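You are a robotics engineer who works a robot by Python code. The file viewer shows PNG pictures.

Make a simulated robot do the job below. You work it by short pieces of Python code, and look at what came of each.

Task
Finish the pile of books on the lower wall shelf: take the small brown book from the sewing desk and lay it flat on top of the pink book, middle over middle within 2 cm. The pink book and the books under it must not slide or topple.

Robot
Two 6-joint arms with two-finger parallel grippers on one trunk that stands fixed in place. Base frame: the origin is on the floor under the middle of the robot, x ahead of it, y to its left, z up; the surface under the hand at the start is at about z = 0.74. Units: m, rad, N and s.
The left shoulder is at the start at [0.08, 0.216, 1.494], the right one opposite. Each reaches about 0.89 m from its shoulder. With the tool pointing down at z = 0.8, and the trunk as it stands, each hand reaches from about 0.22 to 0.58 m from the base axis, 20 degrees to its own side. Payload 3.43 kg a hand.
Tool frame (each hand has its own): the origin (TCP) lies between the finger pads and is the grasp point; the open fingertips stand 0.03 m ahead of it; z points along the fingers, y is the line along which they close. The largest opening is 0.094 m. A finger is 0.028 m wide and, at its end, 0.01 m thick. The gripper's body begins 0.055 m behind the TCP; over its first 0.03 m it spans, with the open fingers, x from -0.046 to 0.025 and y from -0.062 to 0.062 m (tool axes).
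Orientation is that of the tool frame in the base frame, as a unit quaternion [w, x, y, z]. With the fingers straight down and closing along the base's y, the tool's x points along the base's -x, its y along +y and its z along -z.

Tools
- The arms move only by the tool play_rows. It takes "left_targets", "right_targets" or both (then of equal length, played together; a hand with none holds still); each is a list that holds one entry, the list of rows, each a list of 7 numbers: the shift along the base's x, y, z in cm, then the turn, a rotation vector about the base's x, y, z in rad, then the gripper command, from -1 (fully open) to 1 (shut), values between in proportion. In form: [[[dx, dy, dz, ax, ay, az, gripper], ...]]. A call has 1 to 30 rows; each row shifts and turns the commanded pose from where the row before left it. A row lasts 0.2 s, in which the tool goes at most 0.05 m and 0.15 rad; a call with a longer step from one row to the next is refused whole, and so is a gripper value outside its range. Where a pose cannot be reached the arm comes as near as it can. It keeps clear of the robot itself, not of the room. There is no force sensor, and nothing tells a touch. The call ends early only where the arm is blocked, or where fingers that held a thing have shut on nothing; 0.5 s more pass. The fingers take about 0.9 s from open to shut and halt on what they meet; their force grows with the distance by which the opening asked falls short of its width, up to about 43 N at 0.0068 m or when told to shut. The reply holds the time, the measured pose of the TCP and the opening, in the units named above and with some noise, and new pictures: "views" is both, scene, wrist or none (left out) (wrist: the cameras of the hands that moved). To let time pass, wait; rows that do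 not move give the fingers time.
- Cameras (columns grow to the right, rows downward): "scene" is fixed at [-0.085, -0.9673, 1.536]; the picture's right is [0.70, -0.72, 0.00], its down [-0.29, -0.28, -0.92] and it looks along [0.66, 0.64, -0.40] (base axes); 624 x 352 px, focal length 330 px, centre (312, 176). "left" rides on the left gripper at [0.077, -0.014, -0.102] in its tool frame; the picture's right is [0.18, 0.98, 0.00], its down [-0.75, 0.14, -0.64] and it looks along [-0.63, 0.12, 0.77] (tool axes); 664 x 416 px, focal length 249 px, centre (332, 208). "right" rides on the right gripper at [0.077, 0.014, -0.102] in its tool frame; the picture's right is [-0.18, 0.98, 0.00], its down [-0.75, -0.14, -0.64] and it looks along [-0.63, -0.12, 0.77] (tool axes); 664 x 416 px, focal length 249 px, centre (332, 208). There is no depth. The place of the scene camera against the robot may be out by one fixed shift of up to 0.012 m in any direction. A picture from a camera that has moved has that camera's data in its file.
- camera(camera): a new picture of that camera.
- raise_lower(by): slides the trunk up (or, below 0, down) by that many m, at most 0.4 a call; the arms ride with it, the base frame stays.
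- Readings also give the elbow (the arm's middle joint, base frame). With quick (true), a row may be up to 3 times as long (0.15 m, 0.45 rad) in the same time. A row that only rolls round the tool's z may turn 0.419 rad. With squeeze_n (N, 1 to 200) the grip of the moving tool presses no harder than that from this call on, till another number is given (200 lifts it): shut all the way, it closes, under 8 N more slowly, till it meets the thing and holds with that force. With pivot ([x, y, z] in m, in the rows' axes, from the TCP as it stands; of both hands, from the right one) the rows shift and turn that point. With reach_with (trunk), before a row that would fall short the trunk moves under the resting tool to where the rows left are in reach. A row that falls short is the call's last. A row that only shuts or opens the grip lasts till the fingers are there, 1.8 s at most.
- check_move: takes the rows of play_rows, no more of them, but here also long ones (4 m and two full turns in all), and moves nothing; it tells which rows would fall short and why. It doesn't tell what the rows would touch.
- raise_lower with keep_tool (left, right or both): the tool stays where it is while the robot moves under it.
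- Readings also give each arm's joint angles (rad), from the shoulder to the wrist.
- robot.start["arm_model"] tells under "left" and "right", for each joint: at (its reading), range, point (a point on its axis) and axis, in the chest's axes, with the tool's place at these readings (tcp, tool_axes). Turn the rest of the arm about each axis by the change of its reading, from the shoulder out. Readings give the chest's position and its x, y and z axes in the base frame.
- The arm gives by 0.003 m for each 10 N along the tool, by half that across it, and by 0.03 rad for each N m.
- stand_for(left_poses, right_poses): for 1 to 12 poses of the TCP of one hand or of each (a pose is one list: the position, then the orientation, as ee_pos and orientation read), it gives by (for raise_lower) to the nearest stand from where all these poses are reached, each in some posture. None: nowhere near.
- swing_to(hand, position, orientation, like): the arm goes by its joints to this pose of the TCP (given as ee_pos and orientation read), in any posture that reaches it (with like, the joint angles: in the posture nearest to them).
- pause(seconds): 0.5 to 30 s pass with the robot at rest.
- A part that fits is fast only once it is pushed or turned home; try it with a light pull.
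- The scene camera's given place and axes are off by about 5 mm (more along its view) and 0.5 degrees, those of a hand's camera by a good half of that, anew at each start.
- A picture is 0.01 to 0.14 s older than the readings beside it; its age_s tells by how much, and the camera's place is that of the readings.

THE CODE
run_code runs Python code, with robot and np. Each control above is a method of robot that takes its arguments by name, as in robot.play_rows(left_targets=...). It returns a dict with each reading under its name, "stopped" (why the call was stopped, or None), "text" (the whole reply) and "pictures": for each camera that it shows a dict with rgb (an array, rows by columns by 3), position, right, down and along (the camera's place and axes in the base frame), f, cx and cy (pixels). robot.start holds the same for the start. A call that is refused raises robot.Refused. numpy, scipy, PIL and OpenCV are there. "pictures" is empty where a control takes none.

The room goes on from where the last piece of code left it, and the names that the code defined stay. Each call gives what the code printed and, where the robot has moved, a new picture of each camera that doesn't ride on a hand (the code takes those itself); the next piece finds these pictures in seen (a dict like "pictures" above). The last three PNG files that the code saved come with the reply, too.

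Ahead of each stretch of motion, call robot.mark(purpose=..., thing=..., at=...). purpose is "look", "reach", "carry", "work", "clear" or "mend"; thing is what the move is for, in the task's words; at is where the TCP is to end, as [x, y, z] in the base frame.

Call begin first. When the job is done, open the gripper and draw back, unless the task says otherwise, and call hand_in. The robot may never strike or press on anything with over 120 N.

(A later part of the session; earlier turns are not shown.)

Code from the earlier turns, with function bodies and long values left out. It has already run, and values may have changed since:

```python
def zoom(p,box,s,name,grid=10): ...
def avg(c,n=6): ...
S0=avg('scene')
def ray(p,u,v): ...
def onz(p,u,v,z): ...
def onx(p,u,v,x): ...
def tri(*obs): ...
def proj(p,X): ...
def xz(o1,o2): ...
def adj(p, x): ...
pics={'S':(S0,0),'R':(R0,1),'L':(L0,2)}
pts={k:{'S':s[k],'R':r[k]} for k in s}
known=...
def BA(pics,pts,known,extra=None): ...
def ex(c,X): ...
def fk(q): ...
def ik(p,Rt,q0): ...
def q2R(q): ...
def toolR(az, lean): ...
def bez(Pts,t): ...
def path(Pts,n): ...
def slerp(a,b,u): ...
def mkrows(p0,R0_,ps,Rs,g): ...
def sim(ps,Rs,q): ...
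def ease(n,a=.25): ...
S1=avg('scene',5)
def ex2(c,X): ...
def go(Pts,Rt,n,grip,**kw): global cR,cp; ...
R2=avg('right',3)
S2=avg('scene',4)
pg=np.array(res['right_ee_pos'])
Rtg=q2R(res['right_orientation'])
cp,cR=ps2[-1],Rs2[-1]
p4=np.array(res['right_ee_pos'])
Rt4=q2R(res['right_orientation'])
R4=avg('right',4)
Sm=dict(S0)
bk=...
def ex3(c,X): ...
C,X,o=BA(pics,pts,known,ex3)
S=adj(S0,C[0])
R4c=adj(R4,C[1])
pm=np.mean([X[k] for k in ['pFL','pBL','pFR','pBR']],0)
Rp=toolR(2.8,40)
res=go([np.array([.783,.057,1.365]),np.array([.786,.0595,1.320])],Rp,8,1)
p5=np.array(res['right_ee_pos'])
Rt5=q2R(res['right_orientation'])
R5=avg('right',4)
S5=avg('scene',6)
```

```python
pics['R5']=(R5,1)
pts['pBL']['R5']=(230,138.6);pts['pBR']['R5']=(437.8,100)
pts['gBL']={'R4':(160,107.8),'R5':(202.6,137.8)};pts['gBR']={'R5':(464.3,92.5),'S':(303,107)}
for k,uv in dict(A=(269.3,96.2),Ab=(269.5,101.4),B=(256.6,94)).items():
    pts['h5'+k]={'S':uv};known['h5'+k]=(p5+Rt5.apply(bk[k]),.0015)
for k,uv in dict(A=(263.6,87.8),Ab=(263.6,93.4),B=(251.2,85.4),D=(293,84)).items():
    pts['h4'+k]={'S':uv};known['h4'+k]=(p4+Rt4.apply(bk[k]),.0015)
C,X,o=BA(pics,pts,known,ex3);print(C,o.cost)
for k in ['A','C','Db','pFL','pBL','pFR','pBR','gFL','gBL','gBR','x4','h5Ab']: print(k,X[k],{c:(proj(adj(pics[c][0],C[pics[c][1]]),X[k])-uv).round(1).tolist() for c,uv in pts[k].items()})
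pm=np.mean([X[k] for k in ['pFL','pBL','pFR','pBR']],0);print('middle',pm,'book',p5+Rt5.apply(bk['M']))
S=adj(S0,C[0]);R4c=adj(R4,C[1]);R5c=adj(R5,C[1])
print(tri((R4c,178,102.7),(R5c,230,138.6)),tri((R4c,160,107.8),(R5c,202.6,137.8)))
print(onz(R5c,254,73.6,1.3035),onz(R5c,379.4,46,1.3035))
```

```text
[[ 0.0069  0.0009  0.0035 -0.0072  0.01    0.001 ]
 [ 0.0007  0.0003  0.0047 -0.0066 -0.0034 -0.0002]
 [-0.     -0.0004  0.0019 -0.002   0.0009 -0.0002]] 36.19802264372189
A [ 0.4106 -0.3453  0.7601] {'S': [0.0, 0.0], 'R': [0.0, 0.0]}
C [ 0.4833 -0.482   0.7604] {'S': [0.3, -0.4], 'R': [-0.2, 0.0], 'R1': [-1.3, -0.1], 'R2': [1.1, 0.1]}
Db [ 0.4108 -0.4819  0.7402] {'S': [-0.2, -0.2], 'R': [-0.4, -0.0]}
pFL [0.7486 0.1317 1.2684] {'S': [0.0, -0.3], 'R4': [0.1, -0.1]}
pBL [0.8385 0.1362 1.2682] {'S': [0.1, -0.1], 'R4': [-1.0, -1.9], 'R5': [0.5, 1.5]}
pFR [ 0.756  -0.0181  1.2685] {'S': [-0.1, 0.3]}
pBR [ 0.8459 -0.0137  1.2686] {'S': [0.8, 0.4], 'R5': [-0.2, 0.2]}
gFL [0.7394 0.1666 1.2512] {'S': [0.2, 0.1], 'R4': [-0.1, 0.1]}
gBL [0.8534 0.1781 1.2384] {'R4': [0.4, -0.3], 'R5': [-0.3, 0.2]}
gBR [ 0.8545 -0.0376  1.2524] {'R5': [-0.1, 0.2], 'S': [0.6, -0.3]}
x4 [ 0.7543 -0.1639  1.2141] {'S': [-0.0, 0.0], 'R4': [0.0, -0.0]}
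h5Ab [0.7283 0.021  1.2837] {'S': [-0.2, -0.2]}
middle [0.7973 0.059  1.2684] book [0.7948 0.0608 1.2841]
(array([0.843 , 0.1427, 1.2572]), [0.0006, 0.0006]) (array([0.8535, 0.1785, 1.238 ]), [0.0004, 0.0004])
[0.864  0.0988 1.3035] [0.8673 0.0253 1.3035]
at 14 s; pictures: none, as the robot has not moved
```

```python
tgt=cp+np.array([.002,0,-.0175])
robot.mark(purpose='carry',thing='small brown book',at=tgt.tolist())
res=go([tgt],Rp,4,1)
p6=np.array(res['right_ee_pos']);Rt6=q2R(res['right_orientation'])
R6=avg('right',4);S6=avg('scene',8)
zoom(S6,(240,75,320,128),15,'b.png',5);zoom(R6,(180,30,490,260),4,'c.png')
for k in bk: print(k,p6+Rt6.apply(bk[k]),proj(S,p6+Rt6.apply(bk[k])))
for k in ['pBL','pBR']: print(k,proj(adj(R6,C[1]),X[k]))
```

```text
max step 0.5871304984602874 0.0
None
clock: 15.6
left_ee_pos: [0.6814, 0.2156, 1.1716]
left_orientation: [0.0, -0.002, 1.0, 0.0]
left_gripper_width: 0.094
left_joint angles: [0.0, 0.85, 0.0, 1.134, 0.0, -1.983, 0.002]
left_elbow: [0.3784, 0.2167, 1.2831]
right_ee_pos: [0.7869, 0.0591, 1.3077]
right_orientation: [-0.007, 0.94, 0.02, 0.341]
right_gripper_width: 0.0743
right_joint angles: [-0.436, 1.073, 0.0, 0.97, -0.253, -1.393, -2.789]
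right_elbow: [0.384, -0.0717, 1.3529]
right joints allow a turn about the tool's z of: [5.76, -0.175]
trunk travel left (down, up): [-0.825, 0.015]
chest position: [-0.0007, 0.0002, 1.4929]
chest axes: [[1.0, 0.0, 0.0003], [0.0, 1.0, 0.0], [-0.0003, 0.0, 1.0]]
A [0.7303 0.0207 1.2906] [269.677   99.3527]
B [0.7273 0.0939 1.2907] [257.1412  96.9267]
C [0.8642 0.0996 1.2906] [282.1848  92.4985]
D [0.8672 0.0264 1.2905] [294.6597  94.6112]
Ab [0.7303 0.0208 1.2711] [269.9159 104.4802]
Bb [0.7273 0.0939 1.2712] [257.4477 101.8967]
Db [0.8672 0.0265 1.271 ] [294.737   99.4104]
M [0.7972 0.0601 1.2711] [276.4615 100.6333]
pBL [224.0199 137.1294]
pBR [447.5043  93.6936]
at 16 s; pictures: scene, b.png, c.png
```

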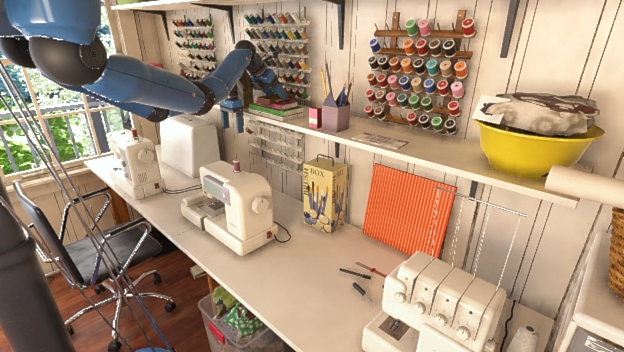

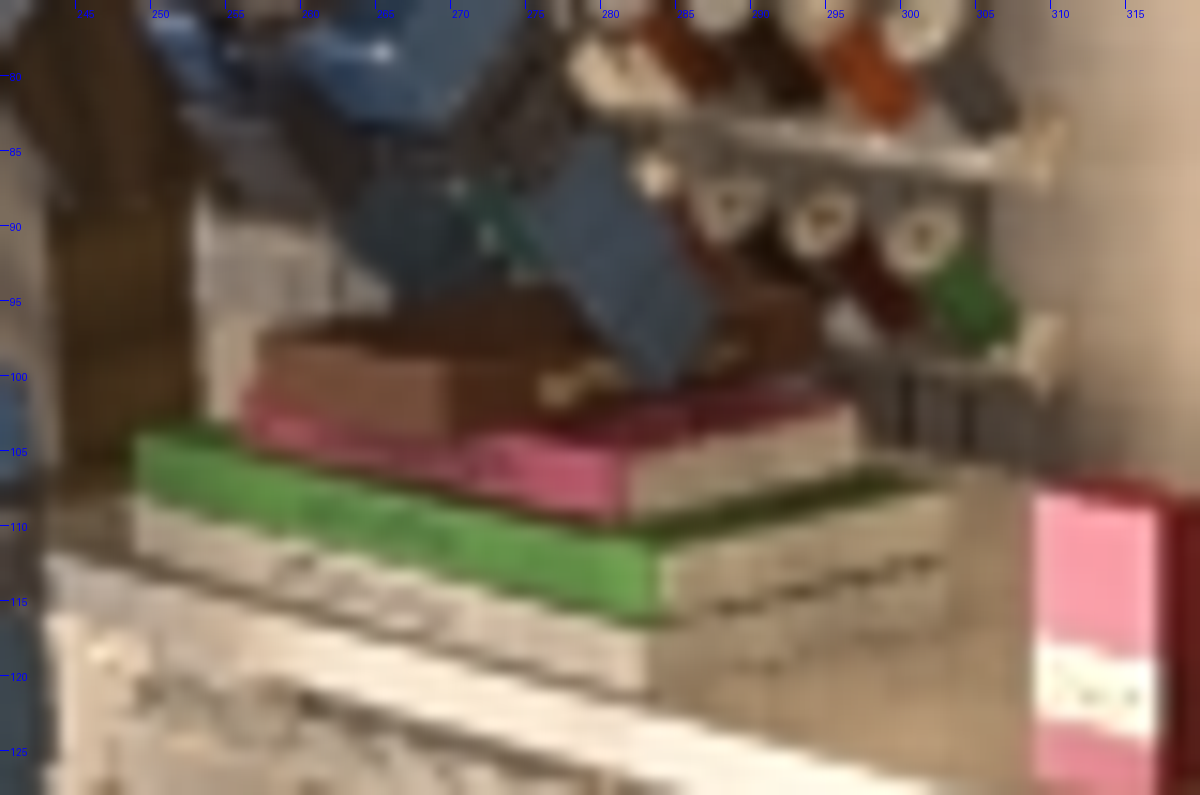

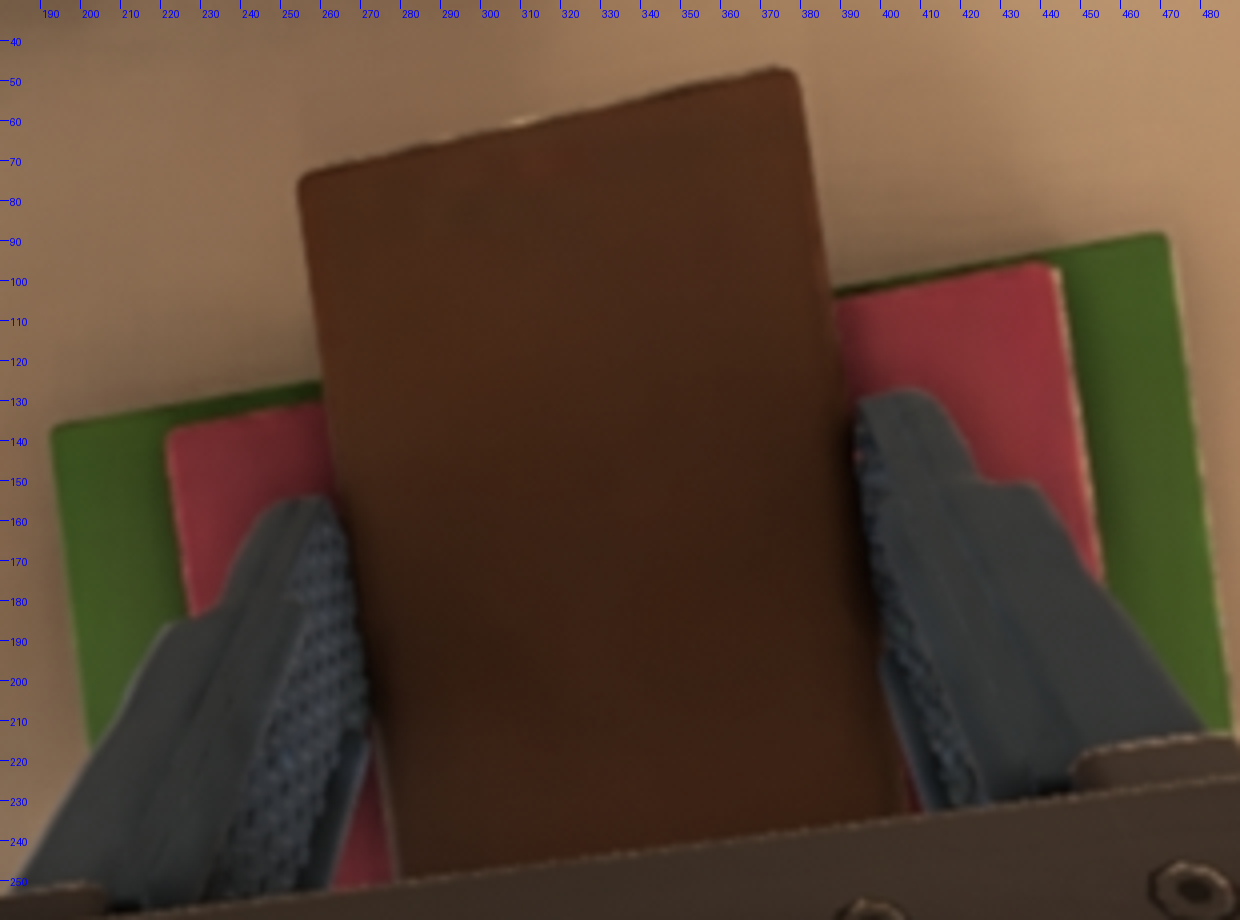

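```python
end=np.array([.65,.005,1.39])
robot.mark(purpose='clear',thing='small brown book',at=end.tolist())
res=robot.play_rows(right_targets=[[[0,0,.35,0,0,0,-1],[0,0,0,0,0,0,-1],[0,0,0,0,0,0,-1]]]);print(res['text'])
cp=cp+np.array([0,0,.0035])
R7=avg('right',3);zoom(R7,(180,30,490,260),4,'c.png')
ps3,u3=path([cp,cp+[-.015,-.001,.06],[.73,.05,1.385],end],9);Rs3=[slerp(cR,toolR(0,48),x**2) for x in u3]
sim(ps3,Rs3,res['right_joint angles']);rows3=mkrows(cp,cR,ps3,Rs3,-1);print(robot.check_move(right_targets=[rows3])['text'])
```

```text
clock: 16.7
left_ee_pos: [0.6835, 0.2157, 1.1709]
left_orientation: [0.0, -0.002, 1.0, 0.0]
left_gripper_width: 0.094
left_joint angles: [0.0, 0.85, 0.0, 1.134, 0.0, -1.984, 0.002]
left_elbow: [0.3784, 0.2167, 1.2831]
right_ee_pos: [0.7879, 0.0597, 1.3076]
right_orientation: [-0.008, 0.939, 0.025, 0.342]
right_gripper_width: 0.094
right_joint angles: [-0.435, 1.072, 0.0, 0.976, -0.248, -1.395, -2.8]
right_elbow: [0.3831, -0.0755, 1.3545]
right joints allow a turn about the tool's z of: [5.76, -0.175]
trunk travel left (down, up): [-0.825, 0.015]
chest position: [0.0006, 0.0012, 1.4936]
chest axes: [[1.0, 0.0, -0.0004], [0.0, 1.0, -0.0001], [0.0004, 0.0001, 1.0]]
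[0.786 0.059 1.312] [-0.44  1.07  0.99 -0.25 -1.4  -2.79] 0.0 el [ 0.39 -0.07  1.35] wr [0.65 0.05 1.47]
[0.78  0.059 1.329] [-0.44  1.07  1.04 -0.25 -1.46 -2.8 ] 0.0 el [ 0.38 -0.07  1.35] wr [0.65 0.05 1.49]
[0.765 0.055 1.352] [-0.45  1.06  1.15 -0.26 -1.54 -2.82] 0.0 el [ 0.38 -0.07  1.35] wr [0.63 0.05 1.51]
[0.744 0.049 1.368] [-0.46  1.02  1.29 -0.27 -1.63 -2.84] 0.0 el [ 0.38 -0.07  1.34] wr [0.61 0.04 1.52]
[0.72  0.04  1.379] [-0.47  0.97  1.44 -0.29 -1.7  -2.85] 0.0 el [ 0.37 -0.07  1.32] wr [0.58 0.04 1.53]
[0.696 0.029 1.385] [-0.47  0.91  1.58 -0.31 -1.77 -2.87] 0.0 el [ 0.36 -0.08  1.3 ] wr [0.55 0.03 1.53]
[0.671 0.017 1.388] [-0.48  0.85  1.72 -0.34 -1.81 -2.89] 0.0 el [ 0.34 -0.08  1.28] wr [0.52 0.01 1.53]
[0.655 0.008 1.39 ] [-0.49  0.81  1.81 -0.36 -1.83 -2.9 ] 0.0 el [ 0.34 -0.08  1.27] wr [0.5  0.01 1.53]
[0.65  0.005 1.39 ] [-0.49  0.8   1.84 -0.37 -1.84 -2.9 ] 0.0 el [ 0.33 -0.08  1.27] wr [0.5  0.   1.53]
max step 2.7506679759470947 0.03470376436993722
every row is in reach
at 17 s; pictures: scene, c.png
```

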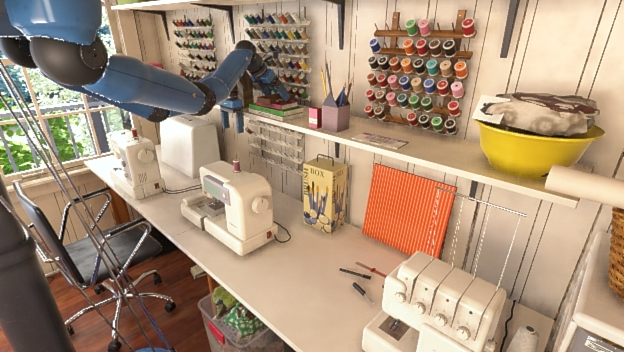

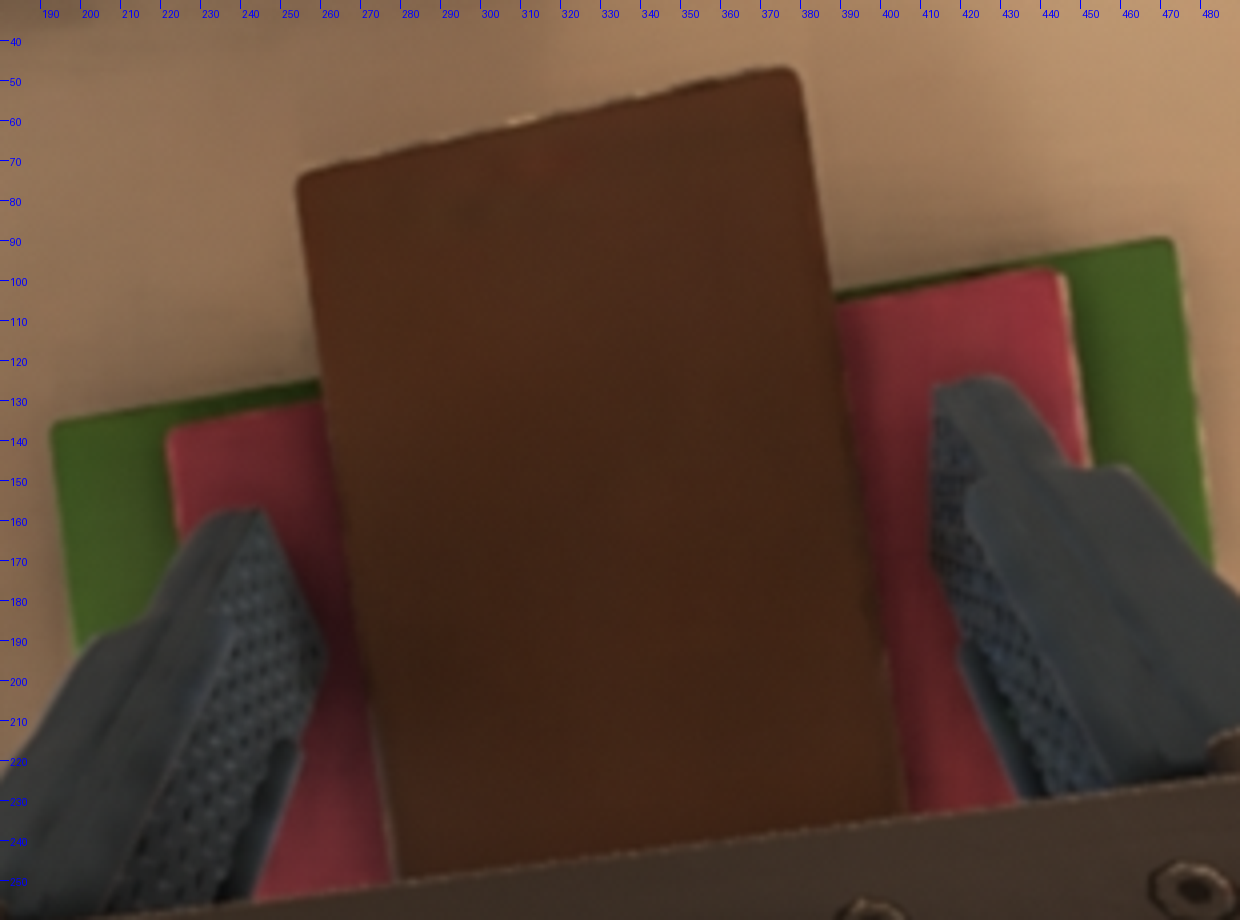

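```python
robot.mark(purpose='clear',thing='small brown book',at=end.tolist())
res=robot.play_rows(right_targets=[rows3]);print(res['stopped'],res['text'])
R8=avg('right',3);S8=avg('scene',6)
zoom(R8,(120,30,400,260),5,'a.png');zoom(S8,(243,85,328,133),15,'b.png',5)
for k in ['pFL','pBL','pFR','pBR','gFL']: print(k,proj(adj(R8,C[1]),X[k]))
```

```text
None clock: 19.0
left_ee_pos: [0.6834, 0.2157, 1.171]
left_orientation: [0.0, -0.002, 1.0, 0.0]
left_gripper_width: 0.094
left_joint angles: [0.0, 0.85, 0.0, 1.134, 0.0, -1.984, 0.002]
left_elbow: [0.3784, 0.2167, 1.2831]
right_ee_pos: [0.6498, 0.0051, 1.3915]
right_orientation: [-0.002, 0.913, 0.001, 0.409]
right_gripper_width: 0.094
right_joint angles: [-0.487, 0.799, 0.0, 1.845, -0.367, -1.845, -2.906]
right_elbow: [0.3312, -0.0826, 1.2676]
right joints allow a turn about the tool's z of: [5.76, 0.0]
trunk travel left (down, up): [-0.825, 0.015]
chest position: [0.0004, 0.0012, 1.4936]
chest axes: [[1.0, 0.0, -0.0004], [0.0, 1.0, -0.0001], [0.0004, 0.0001, 1.0]]
pFL [223.1892 144.5154]
pBL [215.2255  71.6375]
pFR [357.9207 112.6851]
pBR [342.5389  36.4325]
gFL [204.6153 162.4002]
at 19 s; pictures: scene, a.png, b.png
```

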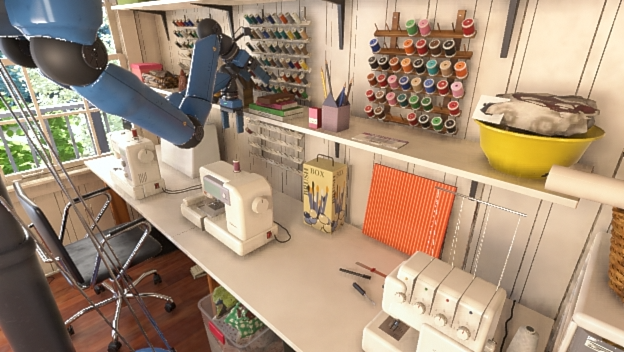

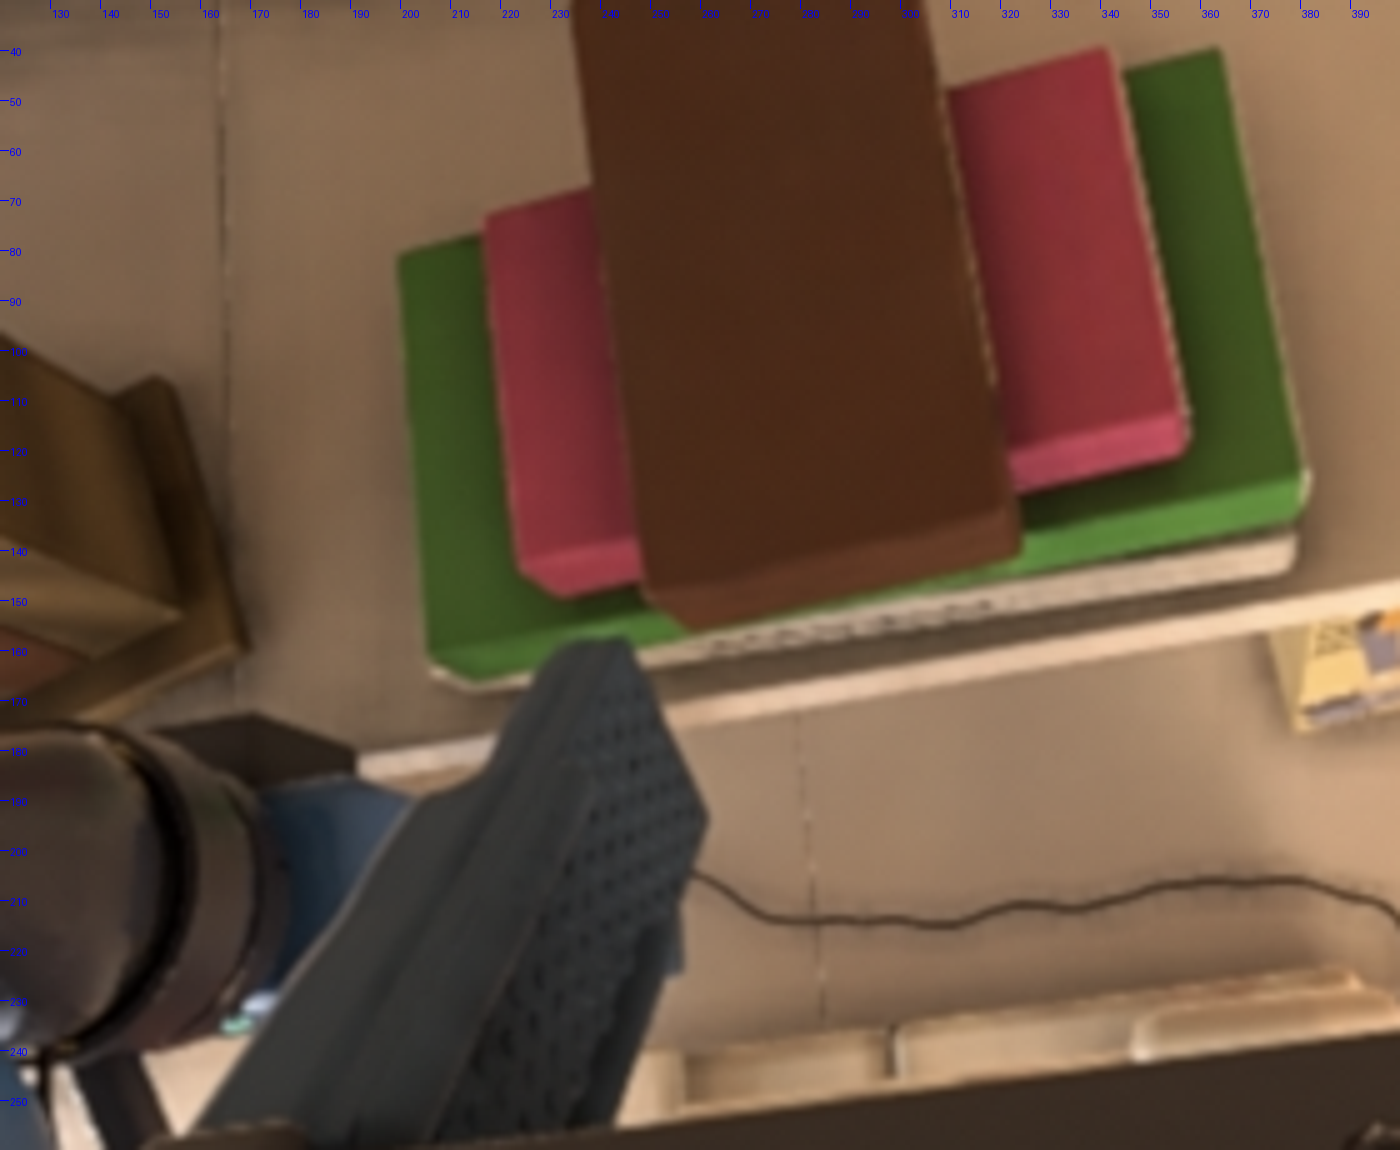

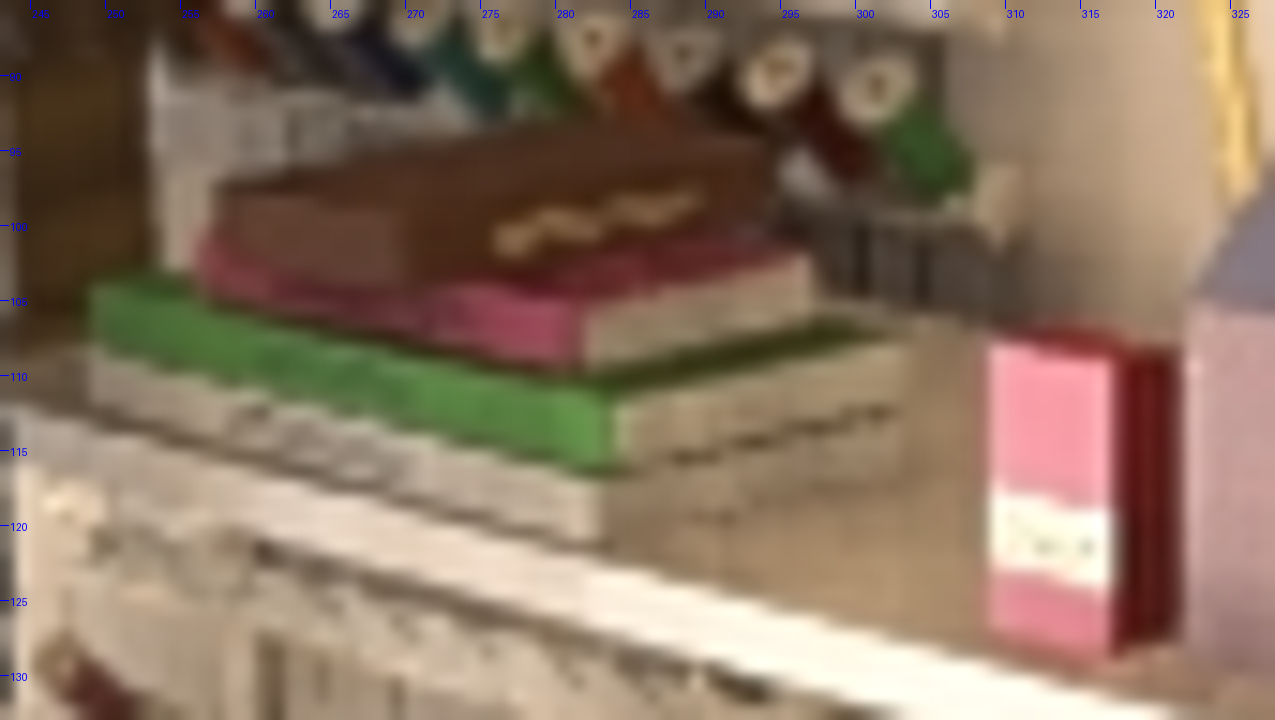

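```python
R8c=adj(R8,C[1])
pk=np.array([onz(R8c,u,v,1.270) for u,v in [(223.5,143.5),(216.5,73),(341.5,39),(356.5,112)]])
n=np.array([onz(R8c,u,v,1.2895) for u,v in [(248.5,149.5),(322,130.5)]])
e=n[0]-n[1];e/=np.linalg.norm(e);bm=n.mean(0)+.0685*np.array([e[1],-e[0],0])
print(pk,pk.mean(0),n,bm,'offset',np.linalg.norm((bm-pk.mean(0))[:2]))
```

```text
[[ 0.7489  0.1304  1.27  ]
 [ 0.8349  0.1337  1.27  ]
 [ 0.8419 -0.0121  1.27  ]
 [ 0.7563 -0.0167  1.27  ]] [0.7955 0.0588 1.27  ] [[0.728  0.0932 1.2895]
 [0.7338 0.0184 1.2895]] [0.7992 0.0611 1.2895] offset 0.0043225913303461885
at 19 s; pictures: none, as the robot has not moved
```

Request:
hand_in()

```text
Handed in.
```

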